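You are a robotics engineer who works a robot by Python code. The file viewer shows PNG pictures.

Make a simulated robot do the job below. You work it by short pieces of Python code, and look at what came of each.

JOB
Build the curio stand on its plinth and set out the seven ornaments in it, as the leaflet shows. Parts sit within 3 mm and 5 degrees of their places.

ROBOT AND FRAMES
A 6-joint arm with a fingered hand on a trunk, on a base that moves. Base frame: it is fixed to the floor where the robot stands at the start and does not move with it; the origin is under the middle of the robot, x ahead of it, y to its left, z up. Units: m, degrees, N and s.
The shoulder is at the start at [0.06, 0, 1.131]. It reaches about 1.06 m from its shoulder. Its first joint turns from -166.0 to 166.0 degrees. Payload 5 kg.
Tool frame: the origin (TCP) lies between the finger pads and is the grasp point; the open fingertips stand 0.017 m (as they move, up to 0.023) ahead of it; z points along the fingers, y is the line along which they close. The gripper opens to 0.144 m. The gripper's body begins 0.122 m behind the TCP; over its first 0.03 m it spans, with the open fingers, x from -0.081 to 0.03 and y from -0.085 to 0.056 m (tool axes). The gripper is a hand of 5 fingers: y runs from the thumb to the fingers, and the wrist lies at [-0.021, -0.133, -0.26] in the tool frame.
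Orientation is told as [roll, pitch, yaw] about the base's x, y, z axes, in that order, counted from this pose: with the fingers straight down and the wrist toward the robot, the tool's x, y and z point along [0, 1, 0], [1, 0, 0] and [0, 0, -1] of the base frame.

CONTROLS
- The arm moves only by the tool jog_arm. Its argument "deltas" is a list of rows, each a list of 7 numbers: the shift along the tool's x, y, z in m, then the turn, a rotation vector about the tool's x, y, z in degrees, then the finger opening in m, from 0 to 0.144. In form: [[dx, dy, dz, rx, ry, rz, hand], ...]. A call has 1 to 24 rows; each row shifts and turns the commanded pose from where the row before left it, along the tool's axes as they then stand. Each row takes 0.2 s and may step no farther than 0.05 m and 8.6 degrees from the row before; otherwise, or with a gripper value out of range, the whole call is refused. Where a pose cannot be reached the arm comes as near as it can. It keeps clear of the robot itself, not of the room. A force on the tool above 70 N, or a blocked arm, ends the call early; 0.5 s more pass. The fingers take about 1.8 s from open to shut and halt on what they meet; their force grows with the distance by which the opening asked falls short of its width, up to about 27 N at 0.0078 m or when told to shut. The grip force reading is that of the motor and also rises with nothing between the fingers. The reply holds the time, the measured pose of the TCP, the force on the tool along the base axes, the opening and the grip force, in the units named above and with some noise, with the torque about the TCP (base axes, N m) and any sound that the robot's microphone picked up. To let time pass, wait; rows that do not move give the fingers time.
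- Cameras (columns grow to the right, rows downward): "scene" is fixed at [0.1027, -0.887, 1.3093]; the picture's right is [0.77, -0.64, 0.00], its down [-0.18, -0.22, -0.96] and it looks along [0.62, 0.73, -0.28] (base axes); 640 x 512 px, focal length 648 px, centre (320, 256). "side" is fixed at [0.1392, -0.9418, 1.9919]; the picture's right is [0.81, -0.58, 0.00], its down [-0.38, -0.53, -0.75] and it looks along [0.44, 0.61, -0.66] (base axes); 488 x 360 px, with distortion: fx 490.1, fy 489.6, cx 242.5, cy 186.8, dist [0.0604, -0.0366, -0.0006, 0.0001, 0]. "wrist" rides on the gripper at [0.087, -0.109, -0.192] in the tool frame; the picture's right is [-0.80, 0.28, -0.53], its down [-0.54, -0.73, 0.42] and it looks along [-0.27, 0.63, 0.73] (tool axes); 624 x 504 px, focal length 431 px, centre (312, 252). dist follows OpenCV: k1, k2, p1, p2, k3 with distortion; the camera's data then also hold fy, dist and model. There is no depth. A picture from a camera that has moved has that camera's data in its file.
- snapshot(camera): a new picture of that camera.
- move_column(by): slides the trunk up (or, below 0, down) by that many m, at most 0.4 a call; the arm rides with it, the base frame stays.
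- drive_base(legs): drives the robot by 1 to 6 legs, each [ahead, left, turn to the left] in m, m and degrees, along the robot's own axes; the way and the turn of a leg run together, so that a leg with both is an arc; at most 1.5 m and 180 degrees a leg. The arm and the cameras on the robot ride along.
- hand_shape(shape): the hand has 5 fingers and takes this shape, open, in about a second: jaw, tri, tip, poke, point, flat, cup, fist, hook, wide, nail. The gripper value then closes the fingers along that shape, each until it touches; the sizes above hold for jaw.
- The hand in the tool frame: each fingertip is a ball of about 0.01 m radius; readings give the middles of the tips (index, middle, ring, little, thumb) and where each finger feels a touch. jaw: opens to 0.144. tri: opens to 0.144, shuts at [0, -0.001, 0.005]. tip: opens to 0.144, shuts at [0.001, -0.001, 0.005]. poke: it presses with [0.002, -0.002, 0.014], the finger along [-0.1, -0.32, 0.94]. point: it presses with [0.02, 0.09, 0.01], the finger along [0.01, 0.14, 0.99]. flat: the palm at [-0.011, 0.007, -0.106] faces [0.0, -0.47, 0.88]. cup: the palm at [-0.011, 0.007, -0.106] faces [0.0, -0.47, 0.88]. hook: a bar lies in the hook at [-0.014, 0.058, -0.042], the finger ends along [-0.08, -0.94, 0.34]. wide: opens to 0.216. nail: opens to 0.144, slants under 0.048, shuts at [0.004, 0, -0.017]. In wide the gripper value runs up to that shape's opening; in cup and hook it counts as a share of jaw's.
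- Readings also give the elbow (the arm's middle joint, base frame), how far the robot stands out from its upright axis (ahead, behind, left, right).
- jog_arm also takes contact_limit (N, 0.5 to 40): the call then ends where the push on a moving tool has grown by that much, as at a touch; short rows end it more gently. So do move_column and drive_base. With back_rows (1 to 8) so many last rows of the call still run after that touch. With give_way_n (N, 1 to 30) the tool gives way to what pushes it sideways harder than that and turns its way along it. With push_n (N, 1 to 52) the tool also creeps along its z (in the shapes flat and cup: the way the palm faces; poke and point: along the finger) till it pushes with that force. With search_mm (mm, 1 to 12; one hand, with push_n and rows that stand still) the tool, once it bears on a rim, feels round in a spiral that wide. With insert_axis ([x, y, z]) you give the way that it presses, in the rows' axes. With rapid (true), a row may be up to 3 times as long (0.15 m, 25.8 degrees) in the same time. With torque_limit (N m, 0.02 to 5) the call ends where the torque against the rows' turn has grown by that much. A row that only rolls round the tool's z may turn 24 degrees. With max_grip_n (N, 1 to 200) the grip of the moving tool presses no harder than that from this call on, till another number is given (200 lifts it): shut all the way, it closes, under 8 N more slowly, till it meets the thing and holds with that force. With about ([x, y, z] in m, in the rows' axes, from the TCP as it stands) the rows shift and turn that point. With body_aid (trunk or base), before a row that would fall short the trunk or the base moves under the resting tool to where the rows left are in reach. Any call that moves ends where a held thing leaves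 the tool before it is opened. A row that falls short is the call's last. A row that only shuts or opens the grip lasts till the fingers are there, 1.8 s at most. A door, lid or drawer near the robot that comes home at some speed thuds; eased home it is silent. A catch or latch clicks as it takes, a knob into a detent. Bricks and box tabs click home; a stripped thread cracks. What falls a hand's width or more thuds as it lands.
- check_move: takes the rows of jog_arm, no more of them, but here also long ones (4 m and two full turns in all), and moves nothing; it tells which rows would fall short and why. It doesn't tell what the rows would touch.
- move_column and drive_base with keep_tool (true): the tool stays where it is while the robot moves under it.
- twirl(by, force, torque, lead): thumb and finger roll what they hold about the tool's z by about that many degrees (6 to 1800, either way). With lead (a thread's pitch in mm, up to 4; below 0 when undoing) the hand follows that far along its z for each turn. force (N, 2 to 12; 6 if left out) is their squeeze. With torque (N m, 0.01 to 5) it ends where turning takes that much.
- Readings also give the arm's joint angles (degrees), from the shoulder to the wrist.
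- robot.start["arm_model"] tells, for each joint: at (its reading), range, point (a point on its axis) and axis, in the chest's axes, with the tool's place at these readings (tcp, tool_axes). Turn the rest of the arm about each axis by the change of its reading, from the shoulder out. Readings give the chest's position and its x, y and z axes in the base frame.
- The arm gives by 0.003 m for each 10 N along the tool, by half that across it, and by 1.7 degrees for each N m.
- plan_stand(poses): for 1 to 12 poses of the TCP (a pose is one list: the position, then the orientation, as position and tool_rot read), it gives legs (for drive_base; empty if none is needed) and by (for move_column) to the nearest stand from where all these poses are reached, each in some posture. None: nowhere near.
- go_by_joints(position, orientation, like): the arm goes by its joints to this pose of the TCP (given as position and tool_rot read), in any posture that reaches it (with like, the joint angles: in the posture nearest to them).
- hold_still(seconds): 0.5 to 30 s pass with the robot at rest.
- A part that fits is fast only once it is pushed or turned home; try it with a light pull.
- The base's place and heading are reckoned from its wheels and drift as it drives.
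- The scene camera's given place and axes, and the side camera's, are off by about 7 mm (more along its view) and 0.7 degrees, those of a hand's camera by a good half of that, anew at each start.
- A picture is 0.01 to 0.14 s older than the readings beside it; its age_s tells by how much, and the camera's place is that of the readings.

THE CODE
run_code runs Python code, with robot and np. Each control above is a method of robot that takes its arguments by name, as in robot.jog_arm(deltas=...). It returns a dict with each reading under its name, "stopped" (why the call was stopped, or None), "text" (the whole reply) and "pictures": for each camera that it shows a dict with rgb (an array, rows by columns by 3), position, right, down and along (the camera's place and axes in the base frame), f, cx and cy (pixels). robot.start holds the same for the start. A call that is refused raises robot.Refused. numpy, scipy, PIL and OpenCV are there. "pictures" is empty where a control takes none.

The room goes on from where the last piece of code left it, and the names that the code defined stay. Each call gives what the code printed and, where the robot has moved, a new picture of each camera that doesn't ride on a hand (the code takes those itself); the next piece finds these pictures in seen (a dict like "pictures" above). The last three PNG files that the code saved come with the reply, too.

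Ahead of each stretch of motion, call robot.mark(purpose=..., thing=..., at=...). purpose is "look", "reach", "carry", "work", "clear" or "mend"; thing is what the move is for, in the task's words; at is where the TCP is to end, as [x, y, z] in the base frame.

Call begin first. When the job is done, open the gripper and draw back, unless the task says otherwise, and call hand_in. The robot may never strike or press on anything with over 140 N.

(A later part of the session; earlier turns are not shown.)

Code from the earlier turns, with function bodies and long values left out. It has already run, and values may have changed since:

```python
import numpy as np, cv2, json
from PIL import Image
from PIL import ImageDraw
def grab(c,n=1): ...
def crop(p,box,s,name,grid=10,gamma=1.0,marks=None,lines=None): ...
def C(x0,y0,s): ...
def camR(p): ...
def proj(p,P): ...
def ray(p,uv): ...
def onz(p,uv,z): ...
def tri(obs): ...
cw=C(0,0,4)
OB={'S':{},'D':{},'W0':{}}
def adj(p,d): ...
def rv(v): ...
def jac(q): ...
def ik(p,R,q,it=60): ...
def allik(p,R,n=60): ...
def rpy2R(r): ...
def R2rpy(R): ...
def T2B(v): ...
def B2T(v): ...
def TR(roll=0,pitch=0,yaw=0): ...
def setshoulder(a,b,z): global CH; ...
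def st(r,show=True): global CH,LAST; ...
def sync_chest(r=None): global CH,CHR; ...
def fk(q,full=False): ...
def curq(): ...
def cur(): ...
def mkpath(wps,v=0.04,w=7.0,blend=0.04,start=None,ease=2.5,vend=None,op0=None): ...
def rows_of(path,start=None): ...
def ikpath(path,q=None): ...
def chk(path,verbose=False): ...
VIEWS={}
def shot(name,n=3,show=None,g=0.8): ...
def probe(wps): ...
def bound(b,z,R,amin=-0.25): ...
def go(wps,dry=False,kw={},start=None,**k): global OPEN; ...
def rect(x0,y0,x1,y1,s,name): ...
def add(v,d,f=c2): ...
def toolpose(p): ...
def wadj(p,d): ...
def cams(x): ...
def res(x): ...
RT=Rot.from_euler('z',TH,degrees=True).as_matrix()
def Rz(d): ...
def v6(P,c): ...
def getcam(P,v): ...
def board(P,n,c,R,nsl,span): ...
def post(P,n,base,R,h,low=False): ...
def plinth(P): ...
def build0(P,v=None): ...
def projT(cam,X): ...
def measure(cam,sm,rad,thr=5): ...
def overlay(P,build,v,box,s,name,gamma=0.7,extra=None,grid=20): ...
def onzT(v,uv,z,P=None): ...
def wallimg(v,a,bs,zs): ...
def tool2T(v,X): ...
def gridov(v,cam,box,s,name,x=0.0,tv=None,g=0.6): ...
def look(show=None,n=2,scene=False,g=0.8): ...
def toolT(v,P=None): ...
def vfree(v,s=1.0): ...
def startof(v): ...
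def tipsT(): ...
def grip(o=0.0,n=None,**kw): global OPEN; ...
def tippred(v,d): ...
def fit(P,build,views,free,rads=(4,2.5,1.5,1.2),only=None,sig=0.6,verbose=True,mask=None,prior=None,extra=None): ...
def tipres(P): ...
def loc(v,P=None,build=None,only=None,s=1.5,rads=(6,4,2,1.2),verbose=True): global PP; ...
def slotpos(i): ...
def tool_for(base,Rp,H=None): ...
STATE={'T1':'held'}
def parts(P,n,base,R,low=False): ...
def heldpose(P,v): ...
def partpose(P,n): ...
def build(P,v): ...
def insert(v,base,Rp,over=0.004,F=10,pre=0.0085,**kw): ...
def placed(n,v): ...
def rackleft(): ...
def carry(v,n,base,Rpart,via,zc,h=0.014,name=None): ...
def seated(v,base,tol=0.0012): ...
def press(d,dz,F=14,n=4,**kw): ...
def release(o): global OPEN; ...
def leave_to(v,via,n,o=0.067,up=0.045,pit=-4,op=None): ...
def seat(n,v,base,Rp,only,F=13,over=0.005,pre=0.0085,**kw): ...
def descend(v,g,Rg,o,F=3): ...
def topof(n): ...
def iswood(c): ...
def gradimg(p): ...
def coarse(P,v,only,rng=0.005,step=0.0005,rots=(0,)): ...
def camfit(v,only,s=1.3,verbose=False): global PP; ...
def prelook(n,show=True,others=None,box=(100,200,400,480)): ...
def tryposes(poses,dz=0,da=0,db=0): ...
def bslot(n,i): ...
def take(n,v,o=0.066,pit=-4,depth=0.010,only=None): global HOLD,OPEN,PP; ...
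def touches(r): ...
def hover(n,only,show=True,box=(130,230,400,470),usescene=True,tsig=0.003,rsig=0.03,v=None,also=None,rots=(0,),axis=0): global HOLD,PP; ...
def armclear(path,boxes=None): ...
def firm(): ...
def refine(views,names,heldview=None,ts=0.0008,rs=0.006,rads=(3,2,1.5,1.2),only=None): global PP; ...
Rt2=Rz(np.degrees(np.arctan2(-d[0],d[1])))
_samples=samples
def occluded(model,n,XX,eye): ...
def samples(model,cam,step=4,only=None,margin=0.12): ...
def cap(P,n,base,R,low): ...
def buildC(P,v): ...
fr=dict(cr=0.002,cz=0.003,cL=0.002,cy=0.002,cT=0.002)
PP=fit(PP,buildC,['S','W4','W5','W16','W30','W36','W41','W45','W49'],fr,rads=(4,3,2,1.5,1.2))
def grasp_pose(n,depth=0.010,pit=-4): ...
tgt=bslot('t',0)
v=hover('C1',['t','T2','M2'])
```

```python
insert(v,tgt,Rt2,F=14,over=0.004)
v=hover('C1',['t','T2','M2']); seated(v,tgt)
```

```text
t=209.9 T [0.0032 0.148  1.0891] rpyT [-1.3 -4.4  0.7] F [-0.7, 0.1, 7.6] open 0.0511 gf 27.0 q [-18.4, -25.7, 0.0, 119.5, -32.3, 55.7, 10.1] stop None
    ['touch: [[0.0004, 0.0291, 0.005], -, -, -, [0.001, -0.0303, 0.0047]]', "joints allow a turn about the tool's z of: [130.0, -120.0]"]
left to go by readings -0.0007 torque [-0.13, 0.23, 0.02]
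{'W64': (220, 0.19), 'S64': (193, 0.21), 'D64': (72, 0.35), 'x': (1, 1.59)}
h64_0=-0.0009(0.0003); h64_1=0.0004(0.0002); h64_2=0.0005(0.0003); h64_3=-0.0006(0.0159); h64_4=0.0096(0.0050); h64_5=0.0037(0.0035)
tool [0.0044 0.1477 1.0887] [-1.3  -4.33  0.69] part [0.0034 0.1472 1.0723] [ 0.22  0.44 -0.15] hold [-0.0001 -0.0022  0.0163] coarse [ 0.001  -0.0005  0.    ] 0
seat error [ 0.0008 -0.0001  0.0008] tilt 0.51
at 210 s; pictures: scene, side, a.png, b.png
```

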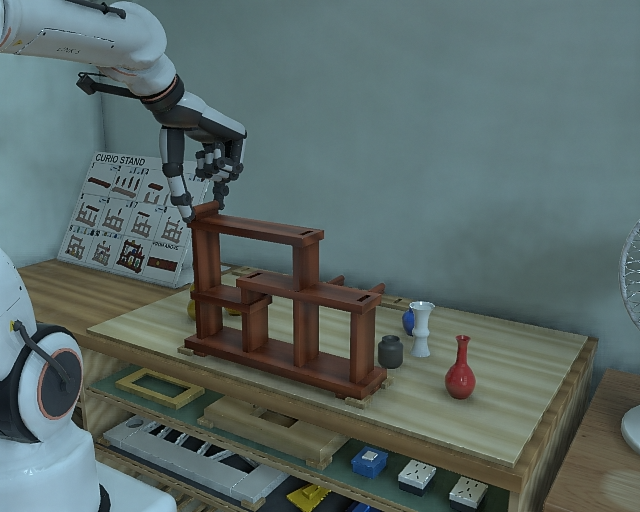

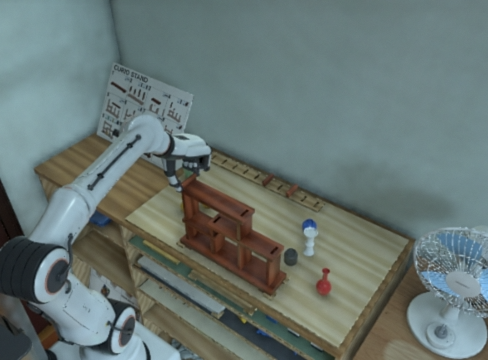

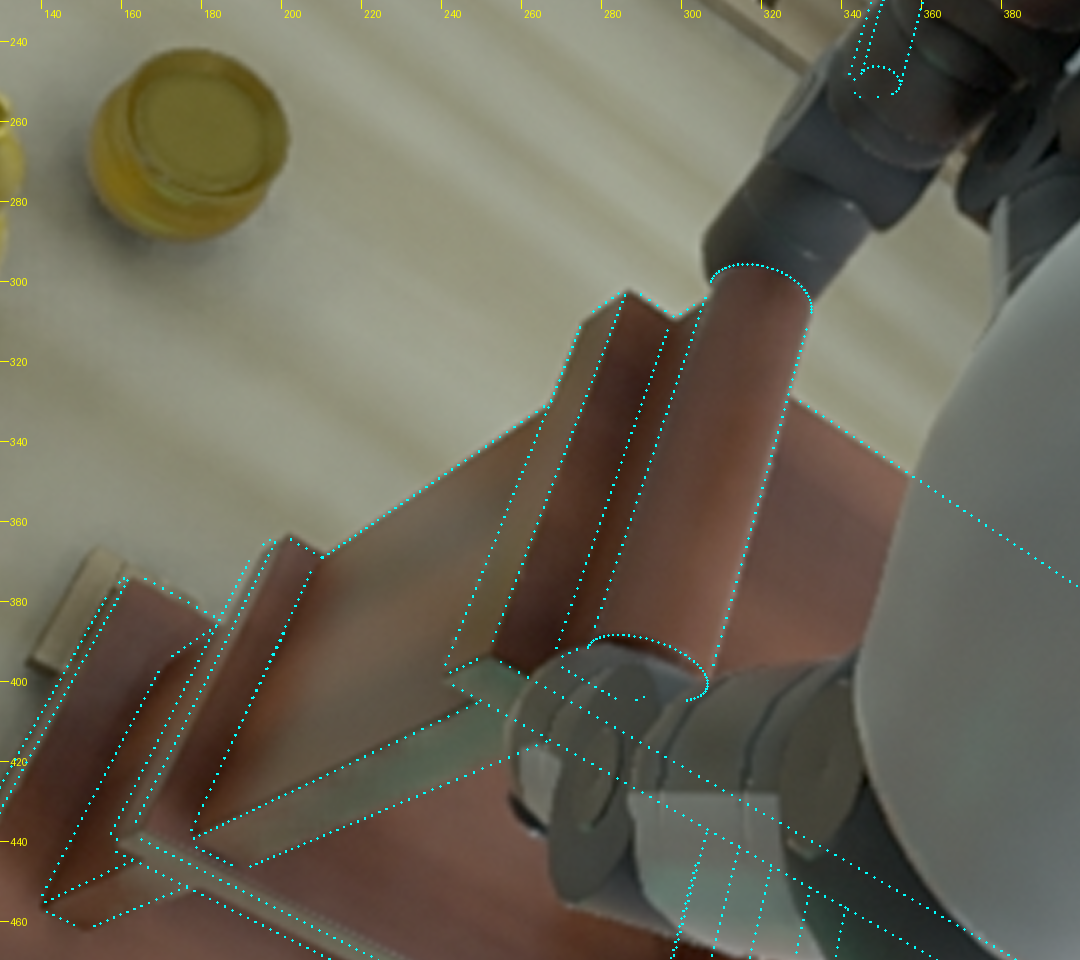

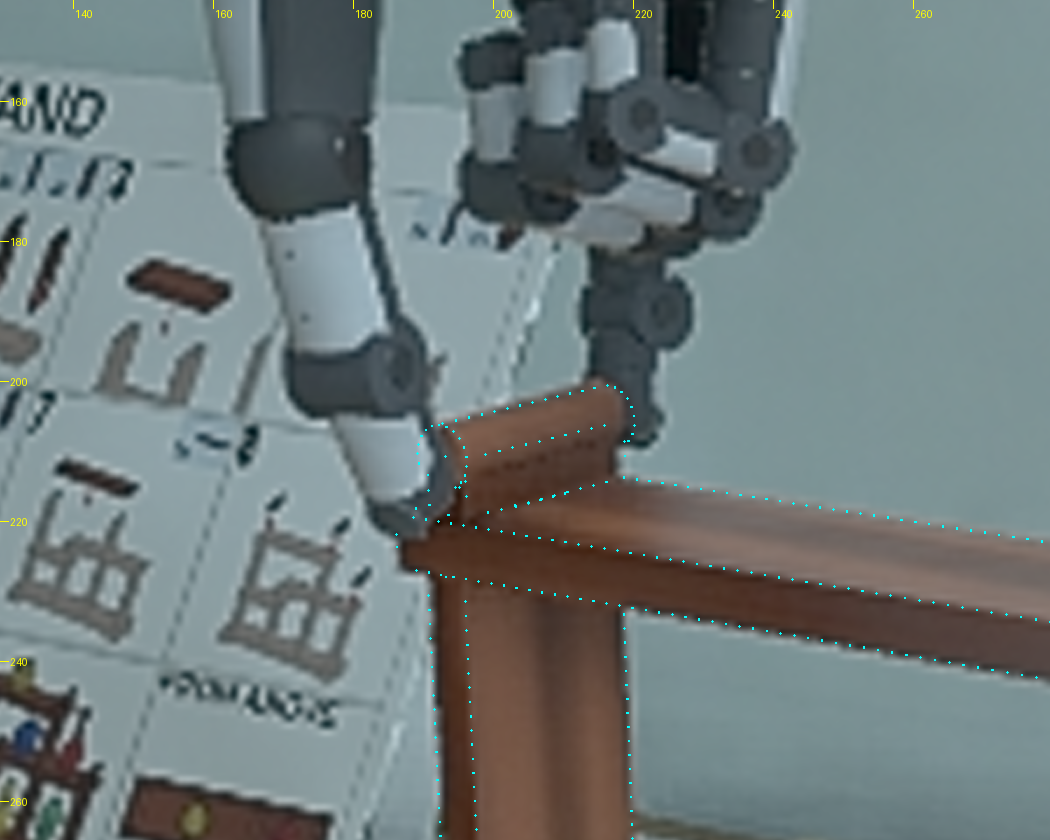

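```python
placed('C1',v)
leave_to(v,[(0.13,0.135,1.135)],'C2',o=0.070,op=0.072,up=0.035)
v=prelook('C2',others=['C2','C3'],show=False)
v=take('C2',v,o=0.069); assert firm()
tgt=bslot('t',1); print(tgt)
carry(v,'C2',tgt,Rt2,[(0.19,-0.01,1.115)],0.94,h=0.015)
v=hover('C2',['t','T2','M2','C1'])
```

```text
t=212.2 T [0.0026 0.1455 1.0874] rpyT [-1.4 -4.6  0.7] F [0.1, -0.2, -0.1] open 0.0723 gf 0.1 q [-18.4, -26.0, 0.0, 120.0, -32.4, 55.5, 10.3] stop None
    ["joints allow a turn about the tool's z of: [130.0, -120.0]"]
t=216.5 T [0.361  0.1154 0.9091] rpyT [-0.4 -4.3 -0.1] F [0.0, -0.5, 0.1] open 0.0707 gf 0.0 q [-5.1, 35.4, 0.0, 73.7, -16.5, 34.9, 1.5] stop None
    ["joints allow a turn about the tool's z of: [70.0, -70.0]"]
{'W65': (75, 0.3)}

W65 tool [0.363  0.1168 0.9094] [-0.15 -4.18  0.07] corr [0.     0.0016 0.0002 0.0019 0.0005 0.0005]
t=217.9 T [0.3674 0.1129 0.8651] rpyT [-0.4 -4.1 -0.5] F [-0.1, -0.5, -0.4] open 0.069 gf 0.1 q [-4.9, 38.6, 0.0, 74.7, -16.9, 30.2, 4.6] stop None
    ["joints allow a turn about the tool's z of: [70.0, 0.0]"]
t=219.4 T [0.3674 0.1128 0.865 ] rpyT [-0.4 -4.1 -0.6] F [0.4, -0.4, -0.7] open 0.0515 gf 26.9 q [-4.9, 38.6, 0.0, 74.7, -16.9, 30.1, 4.7] stop None
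    ['mean force: [-0.06, -0.06, 0.05]', 'touch: [[0.0003, 0.029, 0.0049], -, -, -, [0.0005, -0.0304, 0.0054]]', "joints allow a turn about the tool's z of: [70.0, 0.0]"]
   tips [[0.0, 0.0365, 0.0056], [-0.0003, -0.0398, 0.0033]] torque [0.02, -0.01, -0.02]
{'W66': (86, 0.2)}

tool [0.3687 0.115  0.8662] hold [-0.0012 -0.0006  0.0174]
[ 0.002  -0.0527  1.0715]
t=224.0 T [-0.0021 -0.0527  1.1013] rpyT [ 0.  -4.  -0.6] F [0.5, 0.2, -0.1] open 0.051 gf 27.0 q [21.9, -25.3, 0.0, 117.2, 2.1, 58.9, -43.7] stop None
    ['touch: [[-0.0012, 0.0293, 0.005], -, -, -, [-0.0003, -0.0308, 0.0048]]', "joints allow a turn about the tool's z of: [150.0, -100.0]"]
{'W67': (291, 0.1), 'S67': (202, 0.22), 'D67': (63, 0.29), 'x': (1, 1.02)}
h67_0=0.0004(0.0003); h67_1=-0.0006(0.0002); h67_2=-0.0015(0.0003); h67_3=0.0064(0.0073); h67_4=0.0063(0.0054); h67_5=0.0011(0.0036)
tool [-0.0024 -0.0516  1.104 ] [ 0.01 -3.89 -0.55] part [-0.0025 -0.0526  1.0877] [ 0.56  0.41 -0.57] hold [-0.0011 -0.0012  0.0163] coarse [ 0.0005 -0.0005  0.    ] 0
at 224 s; pictures: scene, side, a.png, b.png
```

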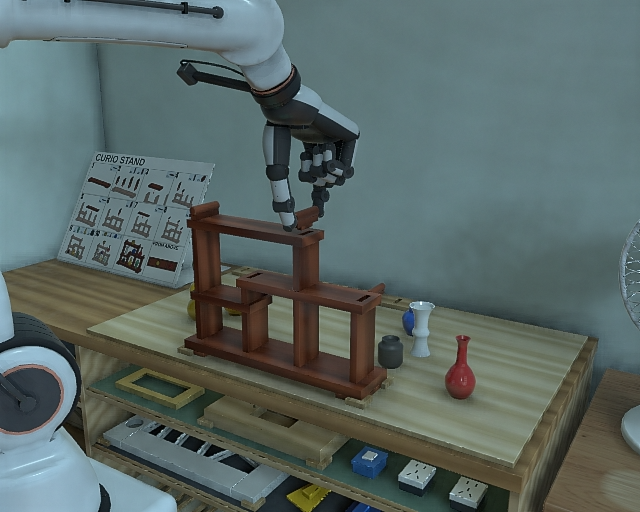

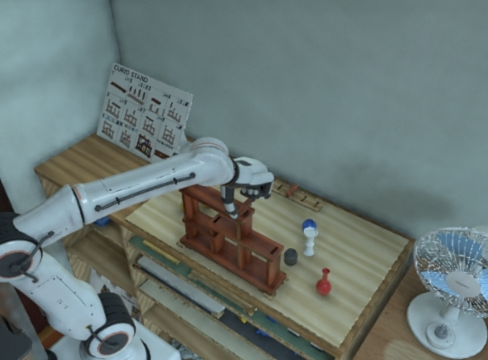

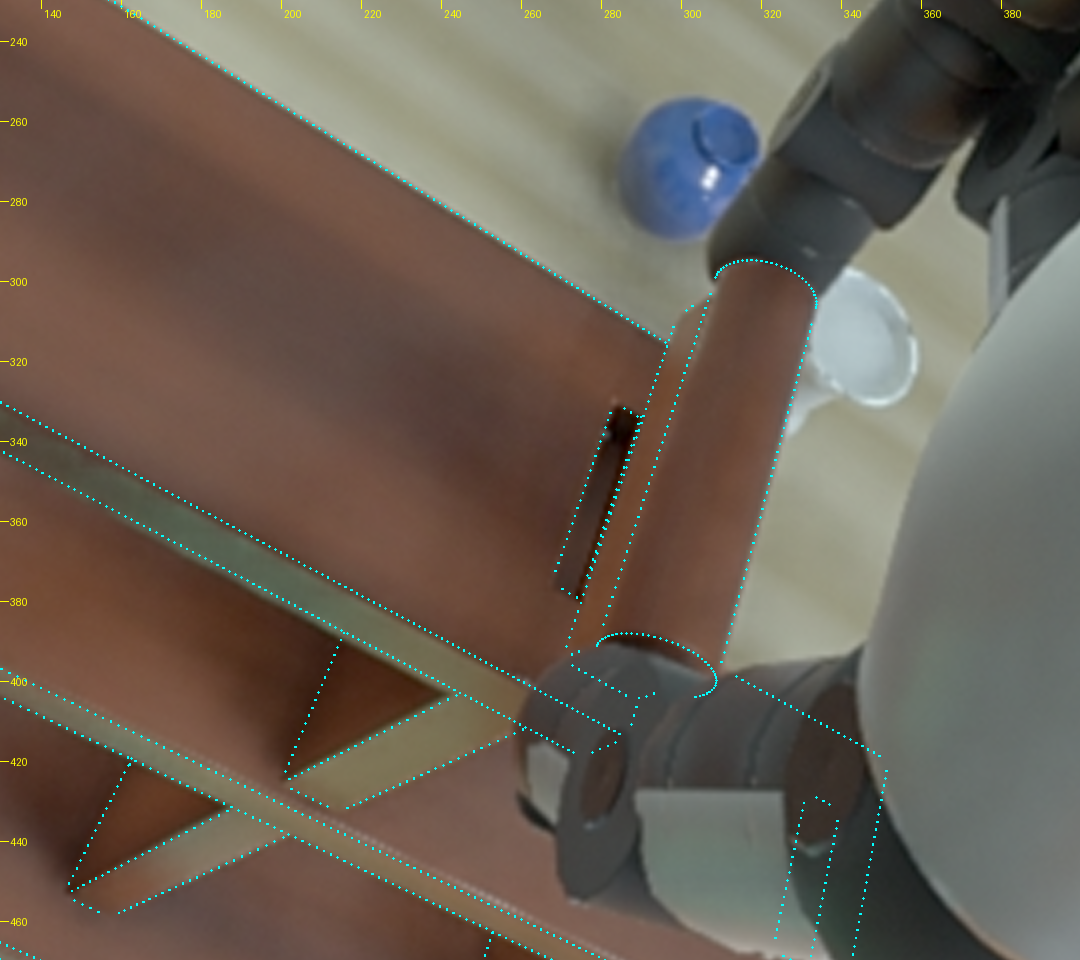

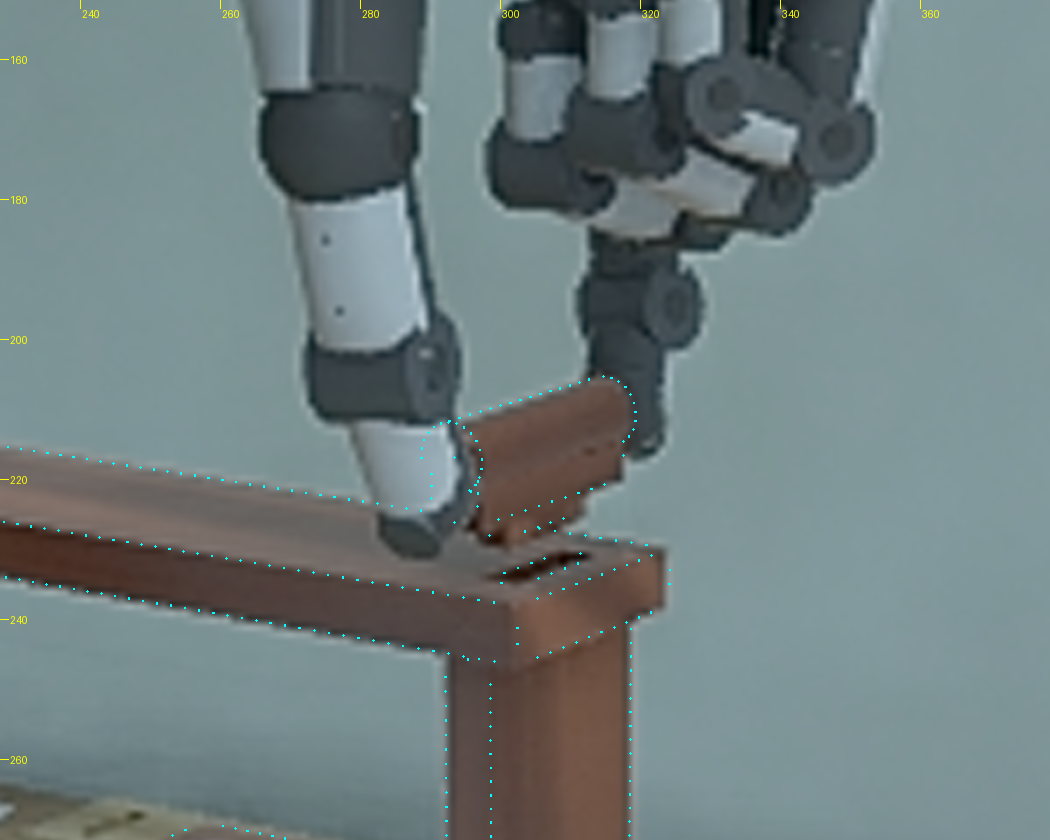

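```python
insert(v,tgt,Rt2,F=14,over=0.004)
v=hover('C2',['t','T2','M2','C1'],show=False); assert seated(v,tgt,tol=0.0016)
placed('C2',v)
leave_to(v,[(0.13,-0.03,1.135)],'C3',o=0.070,op=0.072,up=0.035)
v=prelook('C3',others=['C3'],show=False)
v=take('C3',v,o=0.069); assert firm()
tgt=bslot('m',2); print(tgt)
carry(v,'C3',tgt,partpose(PP,'m')[1],[(0.17,-0.15,1.04)],0.95,h=0.015)
v=hover('C3',['m','T1','T3','M2','t'])
```

```text
t=226.0 T [ 0.0013 -0.0532  1.0879] rpyT [-0.9 -4.3 -0.2] F [-0.3, -0.1, 10.8] open 0.051 gf 27.0 q [21.3, -25.1, 0.0, 119.4, 3.1, 55.6, -43.5] stop None
    ['touch: [[-0.001, 0.0294, 0.0049], -, -, -, [0.0003, -0.0299, 0.0045]]', "joints allow a turn about the tool's z of: [160.0, -100.0]"]
left to go by readings 0.0028 torque [-0.06, 0.24, 0.0]
{'W68': (316, 0.1), 'S68': (197, 0.24), 'D68': (58, 0.35), 'x': (1, 0.86)}
h68_0=-0.0002(0.0003); h68_1=-0.0005(0.0002); h68_2=-0.0003(0.0003); h68_3=0.0010(0.0097); h68_4=-0.0278(0.0072); h68_5=0.0225(0.0048)
tool [ 0.0018 -0.0527  1.0874] [-0.76 -4.77 -0.07] part [ 0.002  -0.054   1.0721] [-0.11 -2.08  1.19] hold [-0.001  -0.0011  0.0153] coarse [0.001 0.    0.   ] 0
seat error [ 0.0001 -0.0013  0.0006] tilt 2.4
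Traceback (most recent call last):
  File "code73", line 3, in <module>
    v=hover('C2',['t','T2','M2','C1'],show=False); assert seated(v,tgt,tol=0.0016)
                                                          ~~~~~~^^^^^^^^^^^^^^^^^^
AssertionError
at 226 s; pictures: scene, side
```

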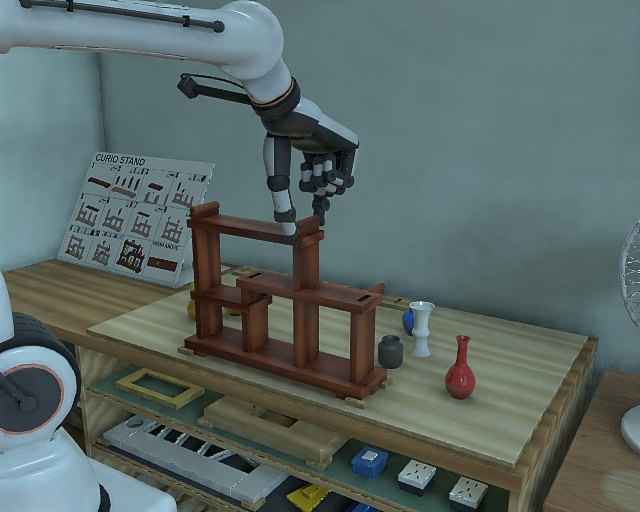

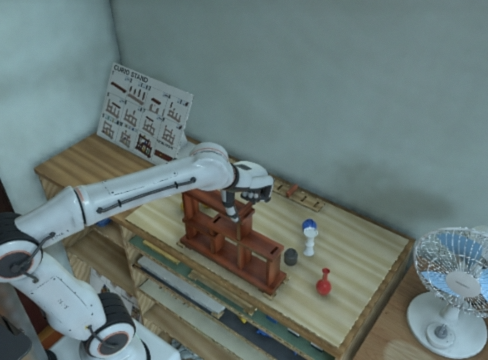

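```python
k=v[1:]
overlay(PP,build,v,(220,280,360,440),7,'a.png'); crop(VIEWS['S'+k],(275,200,335,255),16,'b.png',gamma=0.7); crop(VIEWS['S67'],(275,200,335,255),16,'c.png',gamma=0.7)
```

```text
at 226 s; pictures: a.png, b.png, c.png
```

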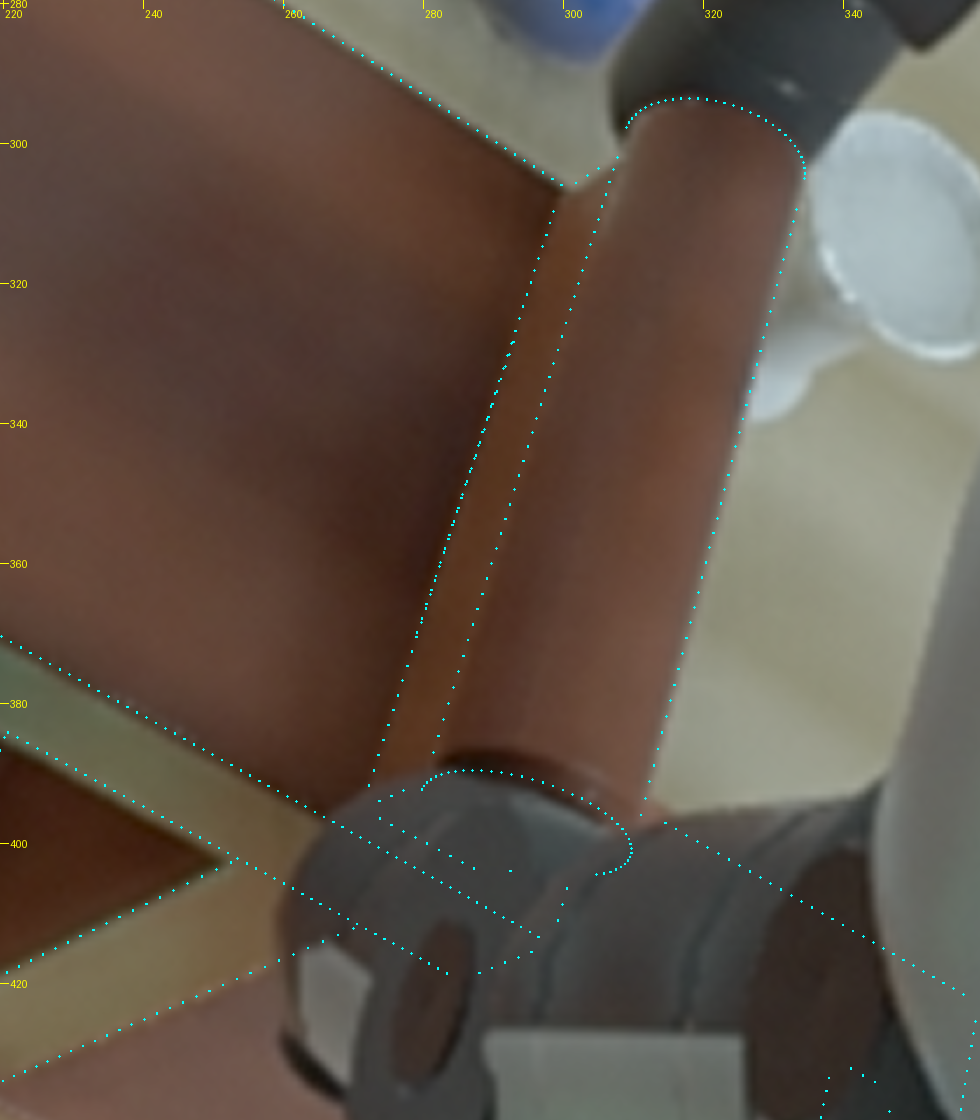

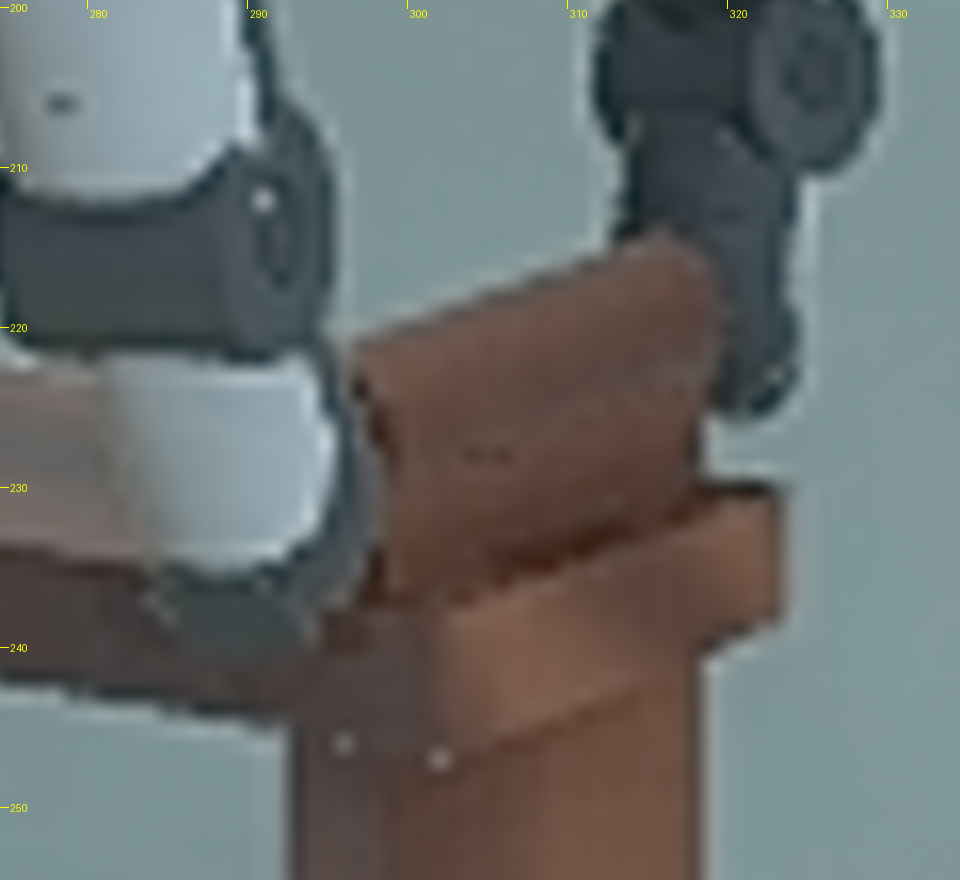

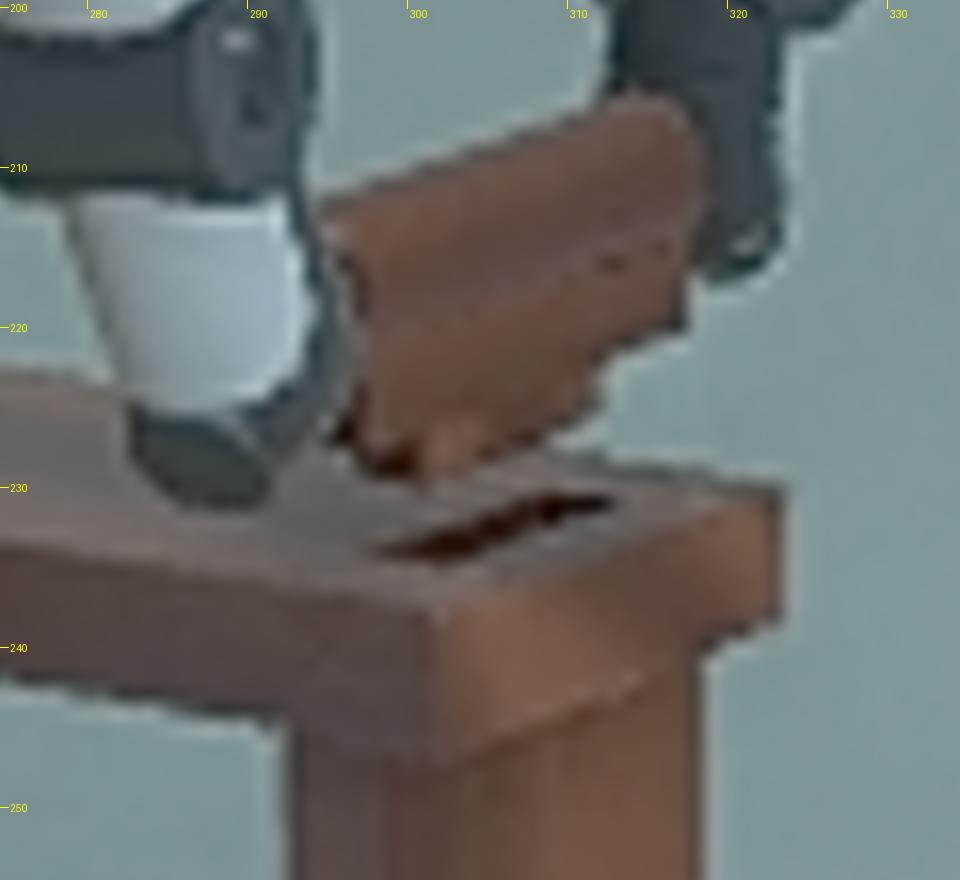

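```python
STATE['C2']=('at',tgt+[0,0,0.0006],Rt2)
leave_to(v,[(0.13,-0.03,1.135)],'C3',o=0.070,op=0.072,up=0.035)
v=prelook('C3',others=['C3'],show=False)
v=take('C3',v,o=0.069); assert firm()
tgt=bslot('m',2); print(tgt)
carry(v,'C3',tgt,partpose(PP,'m')[1],[(0.17,-0.15,1.04)],0.95,h=0.015)
v=hover('C3',['m','T1','T3','M2','t'])
```

```text
t=227.7 T [ 0.0025 -0.0517  1.0866] rpyT [-0.7 -4.4 -0. ] F [0.0, -0.8, 0.6] open 0.072 gf 0.0 q [21.3, -25.2, 0.0, 119.5, 3.3, 55.5, -43.6] stop None
    ["joints allow a turn about the tool's z of: [160.0, -100.0]"]
t=232.1 T [0.3592 0.0112 0.9039] rpyT [-0.1 -3.8 -0.1] F [0.4, 0.0, -0.4] open 0.0705 gf 0.1 q [4.4, 35.3, 0.0, 74.3, -3.6, 34.4, -16.4] stop None
    ["joints allow a turn about the tool's z of: [80.0, -60.0]"]
{'W69': (78, 0.27)}

W69 tool [0.361  0.0133 0.9037] [-0.06 -3.92  0.06] corr [ 0.0005  0.0013 -0.0008  0.001  -0.0014  0.0011]
t=233.6 T [0.3668 0.0121 0.8681] rpyT [ 0.  -3.6 -0.5] F [-0.4, -0.4, 0.2] open 0.0693 gf 0.1 q [4.1, 38.5, 0.0, 74.3, -3.0, 30.7, -14.7] stop None
    ["joints allow a turn about the tool's z of: [0.0, 0.0]"]
t=234.9 T [0.3671 0.0121 0.8678] rpyT [-0.1 -3.6 -0.5] F [0.5, -0.1, 0.4] open 0.0529 gf 26.9 q [4.1, 38.6, 0.0, 74.2, -3.2, 30.8, -14.5] stop None
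    ['mean force: [0.01, -0.18, 0.0]', 'touch: [[0.0006, 0.0294, 0.0044], -, -, -, [0.0001, -0.0311, 0.0052]]', "joints allow a turn about the tool's z of: [0.0, 0.0]"]
   tips [[0.0007, 0.0356, 0.0061], [0.0001, -0.0391, 0.0045]] torque [0.02, 0.03, -0.02]
{'W70': (88, 0.22)}

tool [0.3695 0.0136 0.8661] hold [ 0.0001 -0.0016  0.0173]
[ 0.0009 -0.1526  0.988 ]
t=239.4 T [-0.001  -0.1545  1.0192] rpyT [ 0.2 -3.8 -0. ] F [-0.4, -0.2, 0.6] open 0.0513 gf 27.3 q [37.8, -15.6, 0.0, 121.2, 19.9, 53.0, -69.2] stop None
    ['touch: [[-0.0001, 0.0282, 0.0048], -, -, -, [0.0006, -0.0316, 0.0043]]', "joints allow a turn about the tool's z of: [20.0, -90.0]"]
{'W71': (507, 0.21), 'S71': (343, 0.21), 'D71': (61, 0.29), 'x': (1, 0.15)}
h71_0=0.0001(0.0002); h71_1=-0.0003(0.0001); h71_2=-0.0008(0.0002); h71_3=0.0029(0.0071); h71_4=-0.0143(0.0059); h71_5=0.0040(0.0035)
tool [-0.0018 -0.1535  1.0193] [ 0.32 -3.19 -0.18] part [-0.0032 -0.1539  1.0026] [ 0.55 -0.35  0.5 ] hold [-0.0004 -0.0023  0.0166] coarse [ 0.    -0.001  0.   ] 0
at 239 s; pictures: scene, side, a.png, b.png
```

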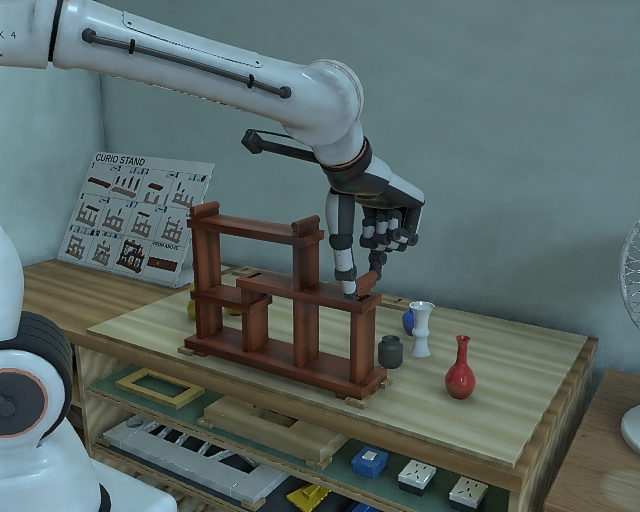

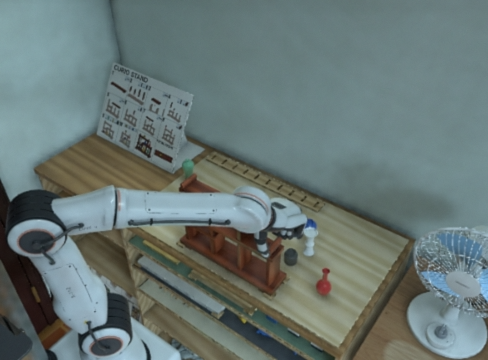

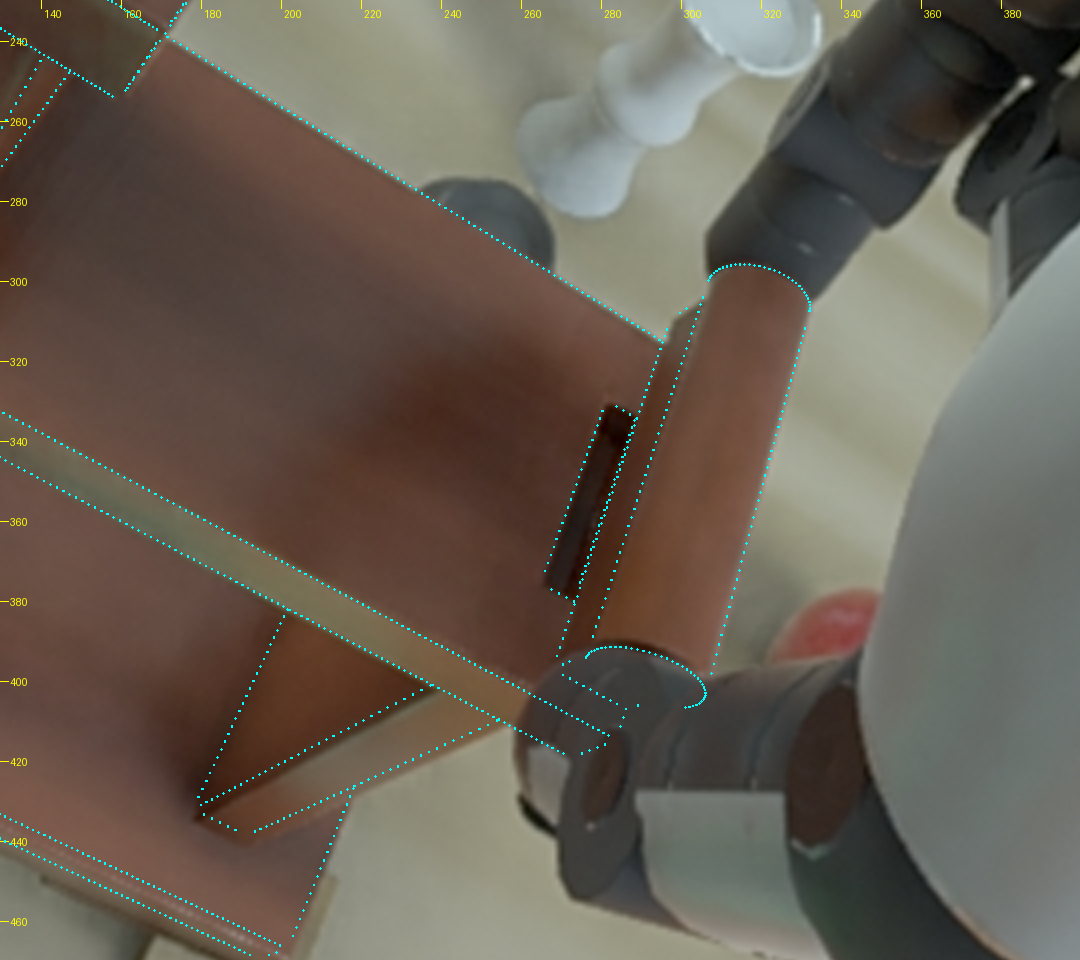

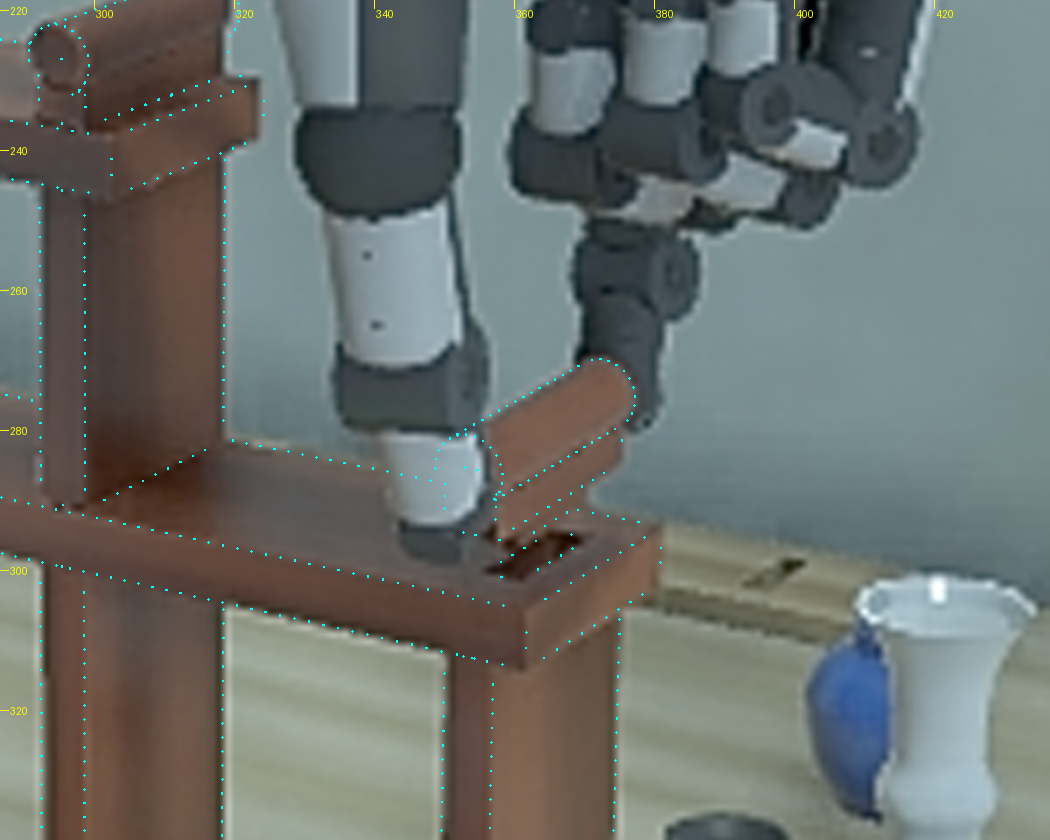

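```python
Rm_=partpose(PP,'m')[1]
insert(v,tgt,Rm_,F=14,over=0.004)
v=hover('C3',['m','T1','T3','M2','t'],show=False); print(seated(v,tgt,tol=0.0016))
overlay(PP,build,'S'+v[1:],(320,260,400,330),12,'a.png')
vC3=v
def gridov2(cam,tv,box,s,name,x=0.0,g=0.6,dy=0.01):
    t,R=toolT(tv); f=lambda X:projT(cam,np.array(X)@R.T+t)
    im=crop(cam,box,s,name,gamma=g,grid=0,marks=f(VIEWS[tv]['r']['fingertips'])); d=ImageDraw.Draw(im); T=lambda q:((q[0]-box[0])*s+(s-1)/2,(q[1]-box[1])*s+(s-1)/2)
    for y in np.arange(-0.08,0.081,dy):
        for z in np.arange(-0.12,0.021,dy):
            X,Y=T(f([[x,y,z]])[0]); c=(255,0,0) if abs(y)<1e-6 or abs(z)<1e-6 else (0,255,255); d.ellipse([X-1.5,Y-1.5,X+1.5,Y+1.5],fill=c)
    im.save(name)
cam=getcam(PP,'S56'); t,R=toolT('W56'); u=projT(cam,t)[0].astype(int); e=R.T@(B2T(cam['position'])-t); print(u,e/np.linalg.norm(e))
gridov2(cam,'W56',(u[0]-55,u[1]-75,u[0]+55,u[1]+20),11,'b.png')
```

```text
t=241.1 T [ 0.0029 -0.1529  1.0049] rpyT [-0.4 -3.5 -0.7] F [-0.9, 0.5, 8.8] open 0.0512 gf 27.1 q [36.7, -14.7, 0.0, 122.3, 20.6, 49.9, -68.1] stop None
    ['touch: [[0.0002, 0.0293, 0.0053], -, -, -, [-0.0012, -0.0312, 0.004]]', "joints allow a turn about the tool's z of: [20.0, -90.0]"]
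left to go by readings 0.0003 torque [-0.05, 0.2, -0.02]
{'W72': (490, 0.18), 'S72': (332, 0.23), 'D72': (63, 0.37), 'x': (1, 0.58)}
h72_0=-0.0003(0.0002); h72_1=-0.0007(0.0003); h72_2=-0.0002(0.0002); h72_3=-0.0045(0.0185); h72_4=-0.0091(0.0064); h72_5=0.0025(0.0039)
tool [ 0.0024 -0.1525  1.0057] [-0.29 -2.92 -0.76] part [ 0.0016 -0.1532  0.9889] [-0.15 -0.59  0.11] hold [-0.0007 -0.0017  0.0168] coarse [0.001 0.    0.   ] 0
seat error [ 0.0007 -0.0006  0.0009] tilt 0.62
True
[433 218] [-0.9752  0.014  -0.2207]
at 241 s; pictures: scene, side, a.png, b.png
```

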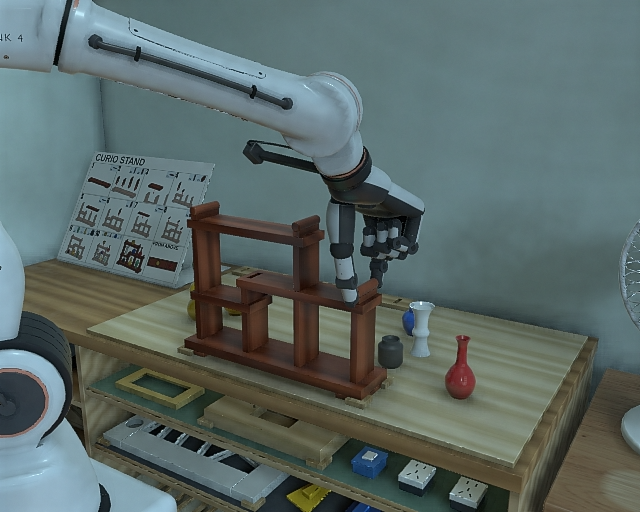

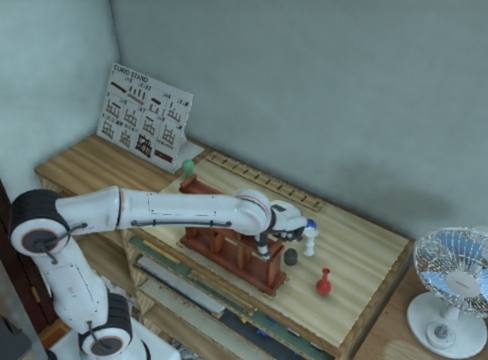

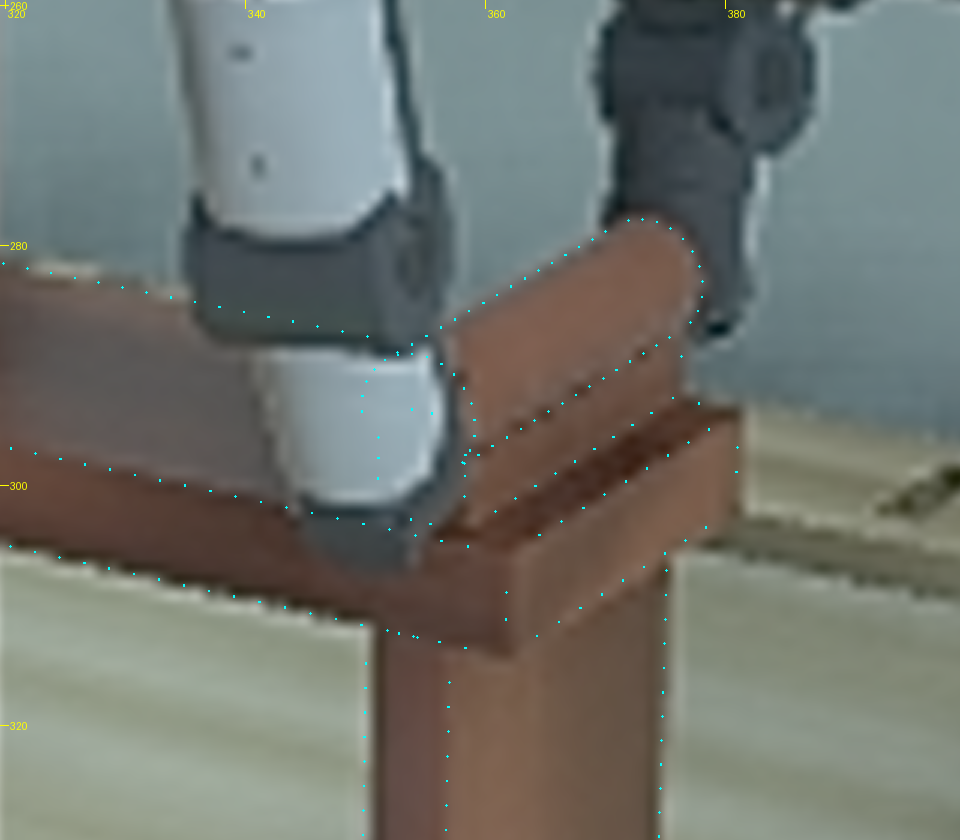

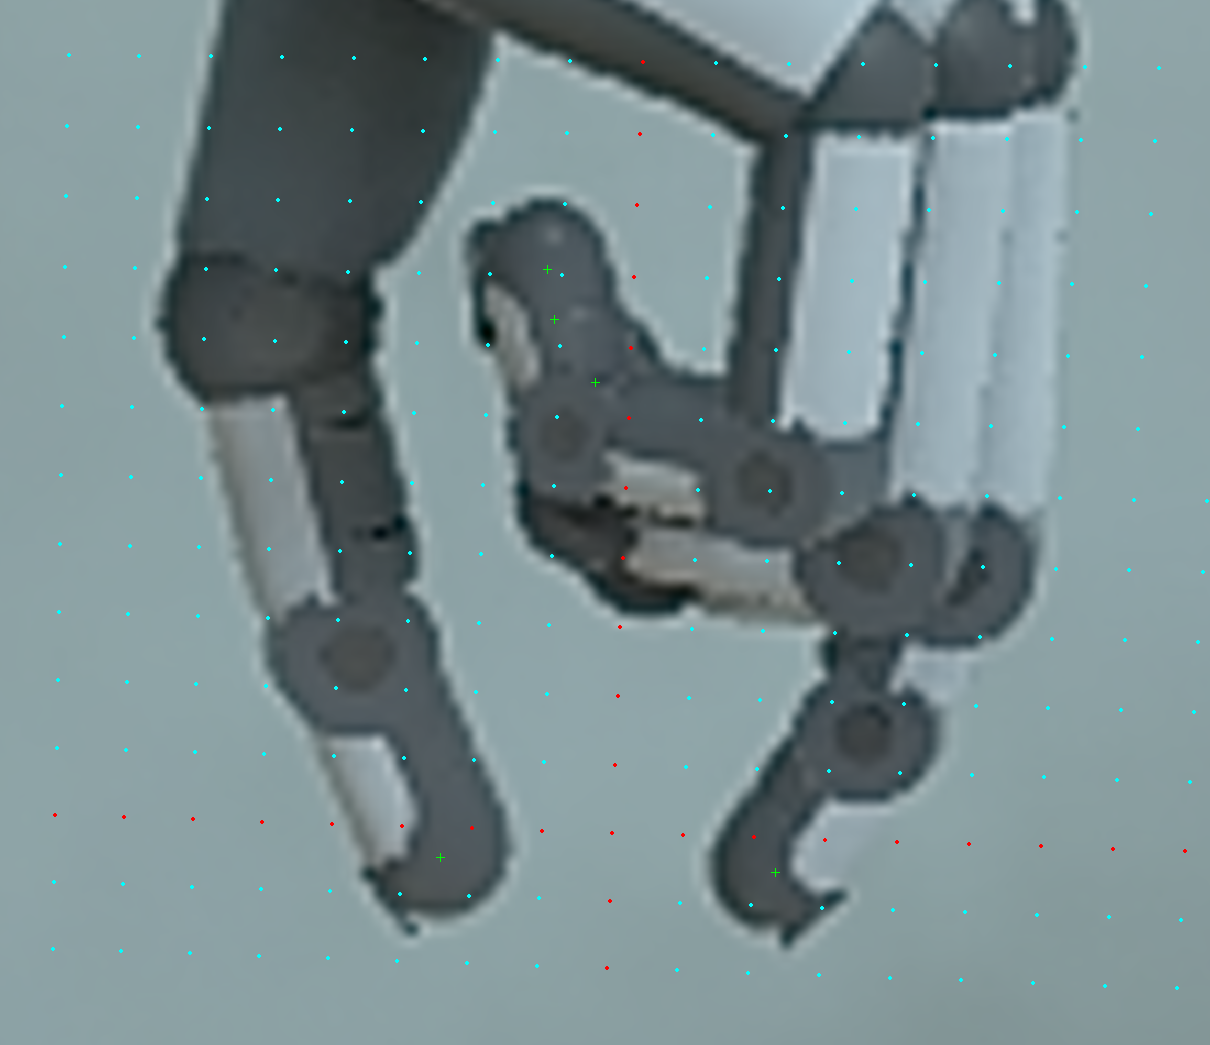

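```python
add('W1',dict(bluetop=(465,314))); add('W2',dict(bluetop=(562,170))); add('W0',dict(bluetop=(962,153)),cw)
OB['W3']={k:(x[0]-0.4,x[1]-0.2) for k,x in OB['W2'].items()}
add('W36',dict(bluetop=(967,941),goldtop=(256,826))); 
TOP={}
for n in ['red','white','grey','green','yel','gold','blue']:
    ob=[(getcam(PP,c),OB[c][n+'top']) for c in OB if n+'top' in OB[c] and c!='W2']
    X=tri(ob); TOP[n]=B2T(X); print(n,TOP[n],TOP[n][2]-0.8395,[np.round(proj(p,X)[0]-uv,1).tolist() for p,uv in ob])
def rectview(v,c,size=(0.035,0.10),s=8000,z0=0.8395):
    cam=getcam(PP,v); e=B2T(cam['position'])-c; u=np.array([-e[1],e[0],0]); u/=np.linalg.norm(u)
    xs=np.arange(-size[0],size[0],1/s); zs=np.arange(size[1],-0.012,-1/s); Xs,Zs=np.meshgrid(xs,zs)
    X=np.array([c[0],c[1],z0])+Xs.ravel()[:,None]*u+Zs.ravel()[:,None]*[0,0,1]; q=projT(cam,X).astype(np.float32)
    out=cv2.remap(cam['img'].astype(np.float32),q[:,0].reshape(Xs.shape),q[:,1].reshape(Xs.shape),cv2.INTER_CUBIC)
    im=Image.fromarray((255*np.clip(out/255,0,1)**0.7).astype(np.uint8)); d=ImageDraw.Draw(im)
    for z in np.arange(0,size[1],0.01):
        Y=(size[1]-z)*s; d.text((2,Y-5),'%d'%round(z*1000),fill=(255,255,0))
        for x in np.arange(-0.03,0.031,0.005):
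            X_=(x+size[0])*s; d.ellipse([X_-1.2,Y-1.2,X_+1.2,Y+1.2],fill=(255,0,255) if abs(x)<1e-6 else (0,255,255))
    return im
def hcat(ims,name):
    W_=sum(i.width for i in ims); o=Image.new('RGB',(W_,max(i.height for i in ims))); x=0
    for i in ims: o.paste(i,(x,0)); x+=i.width
    o.save(name)
hcat([rectview('S',TOP[n]) for n in ['green','yel','gold']],'a.png')
hcat([rectview('S',TOP[n]) for n in ['grey','white','red']],'b.png')
hcat([rectview('W0',TOP['blue']),rectview('S',TOP['blue']),rectview('W5',TOP['green'])],'c.png')
```

```text
red [ 0.0675 -0.2821  0.9318] 0.09233456717832422 [[0.1, 0.1], [-0.1, 0.2], [0.1, -0.4], [0.1, -0.0]]
white [ 0.1755 -0.1715  0.9251] 0.08560712121123015 [[0.1, 0.4], [-0.2, -0.2], [-0.0, -0.2], [0.1, 0.3], [0.3, 0.1]]
grey [ 0.1059 -0.1484  0.8859] 0.04637643232828592 [[-0.2, 0.4], [-0.0, 0.1], [-0.3, 0.3], [0.4, -0.1], [0.6, -1.0]]
green [0.2262 0.3643 0.9216] 0.08210814545058676 [[0.3, 0.3], [-0.2, -0.3], [0.3, 0.6]]
yel [0.0902 0.256  0.9259] 0.08644132358014311 [[0.0, -0.2], [-0.1, 0.2], [0.5, -0.9]]
gold [0.1533 0.2129 0.8764] 0.036920721051337146 [[-0.3, 0.1], [-0.2, 0.6], [0.8, -1.3], [0.8, -0.6], [0.2, -0.6]]
blue [ 0.2468 -0.1279  0.8883] 0.04883885845890712 [[-0.3, 0.6], [0.2, -0.6], [-0.1, 0.2], [0.6, 0.1]]
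at 241 s; pictures: a.png, b.png, c.png
```

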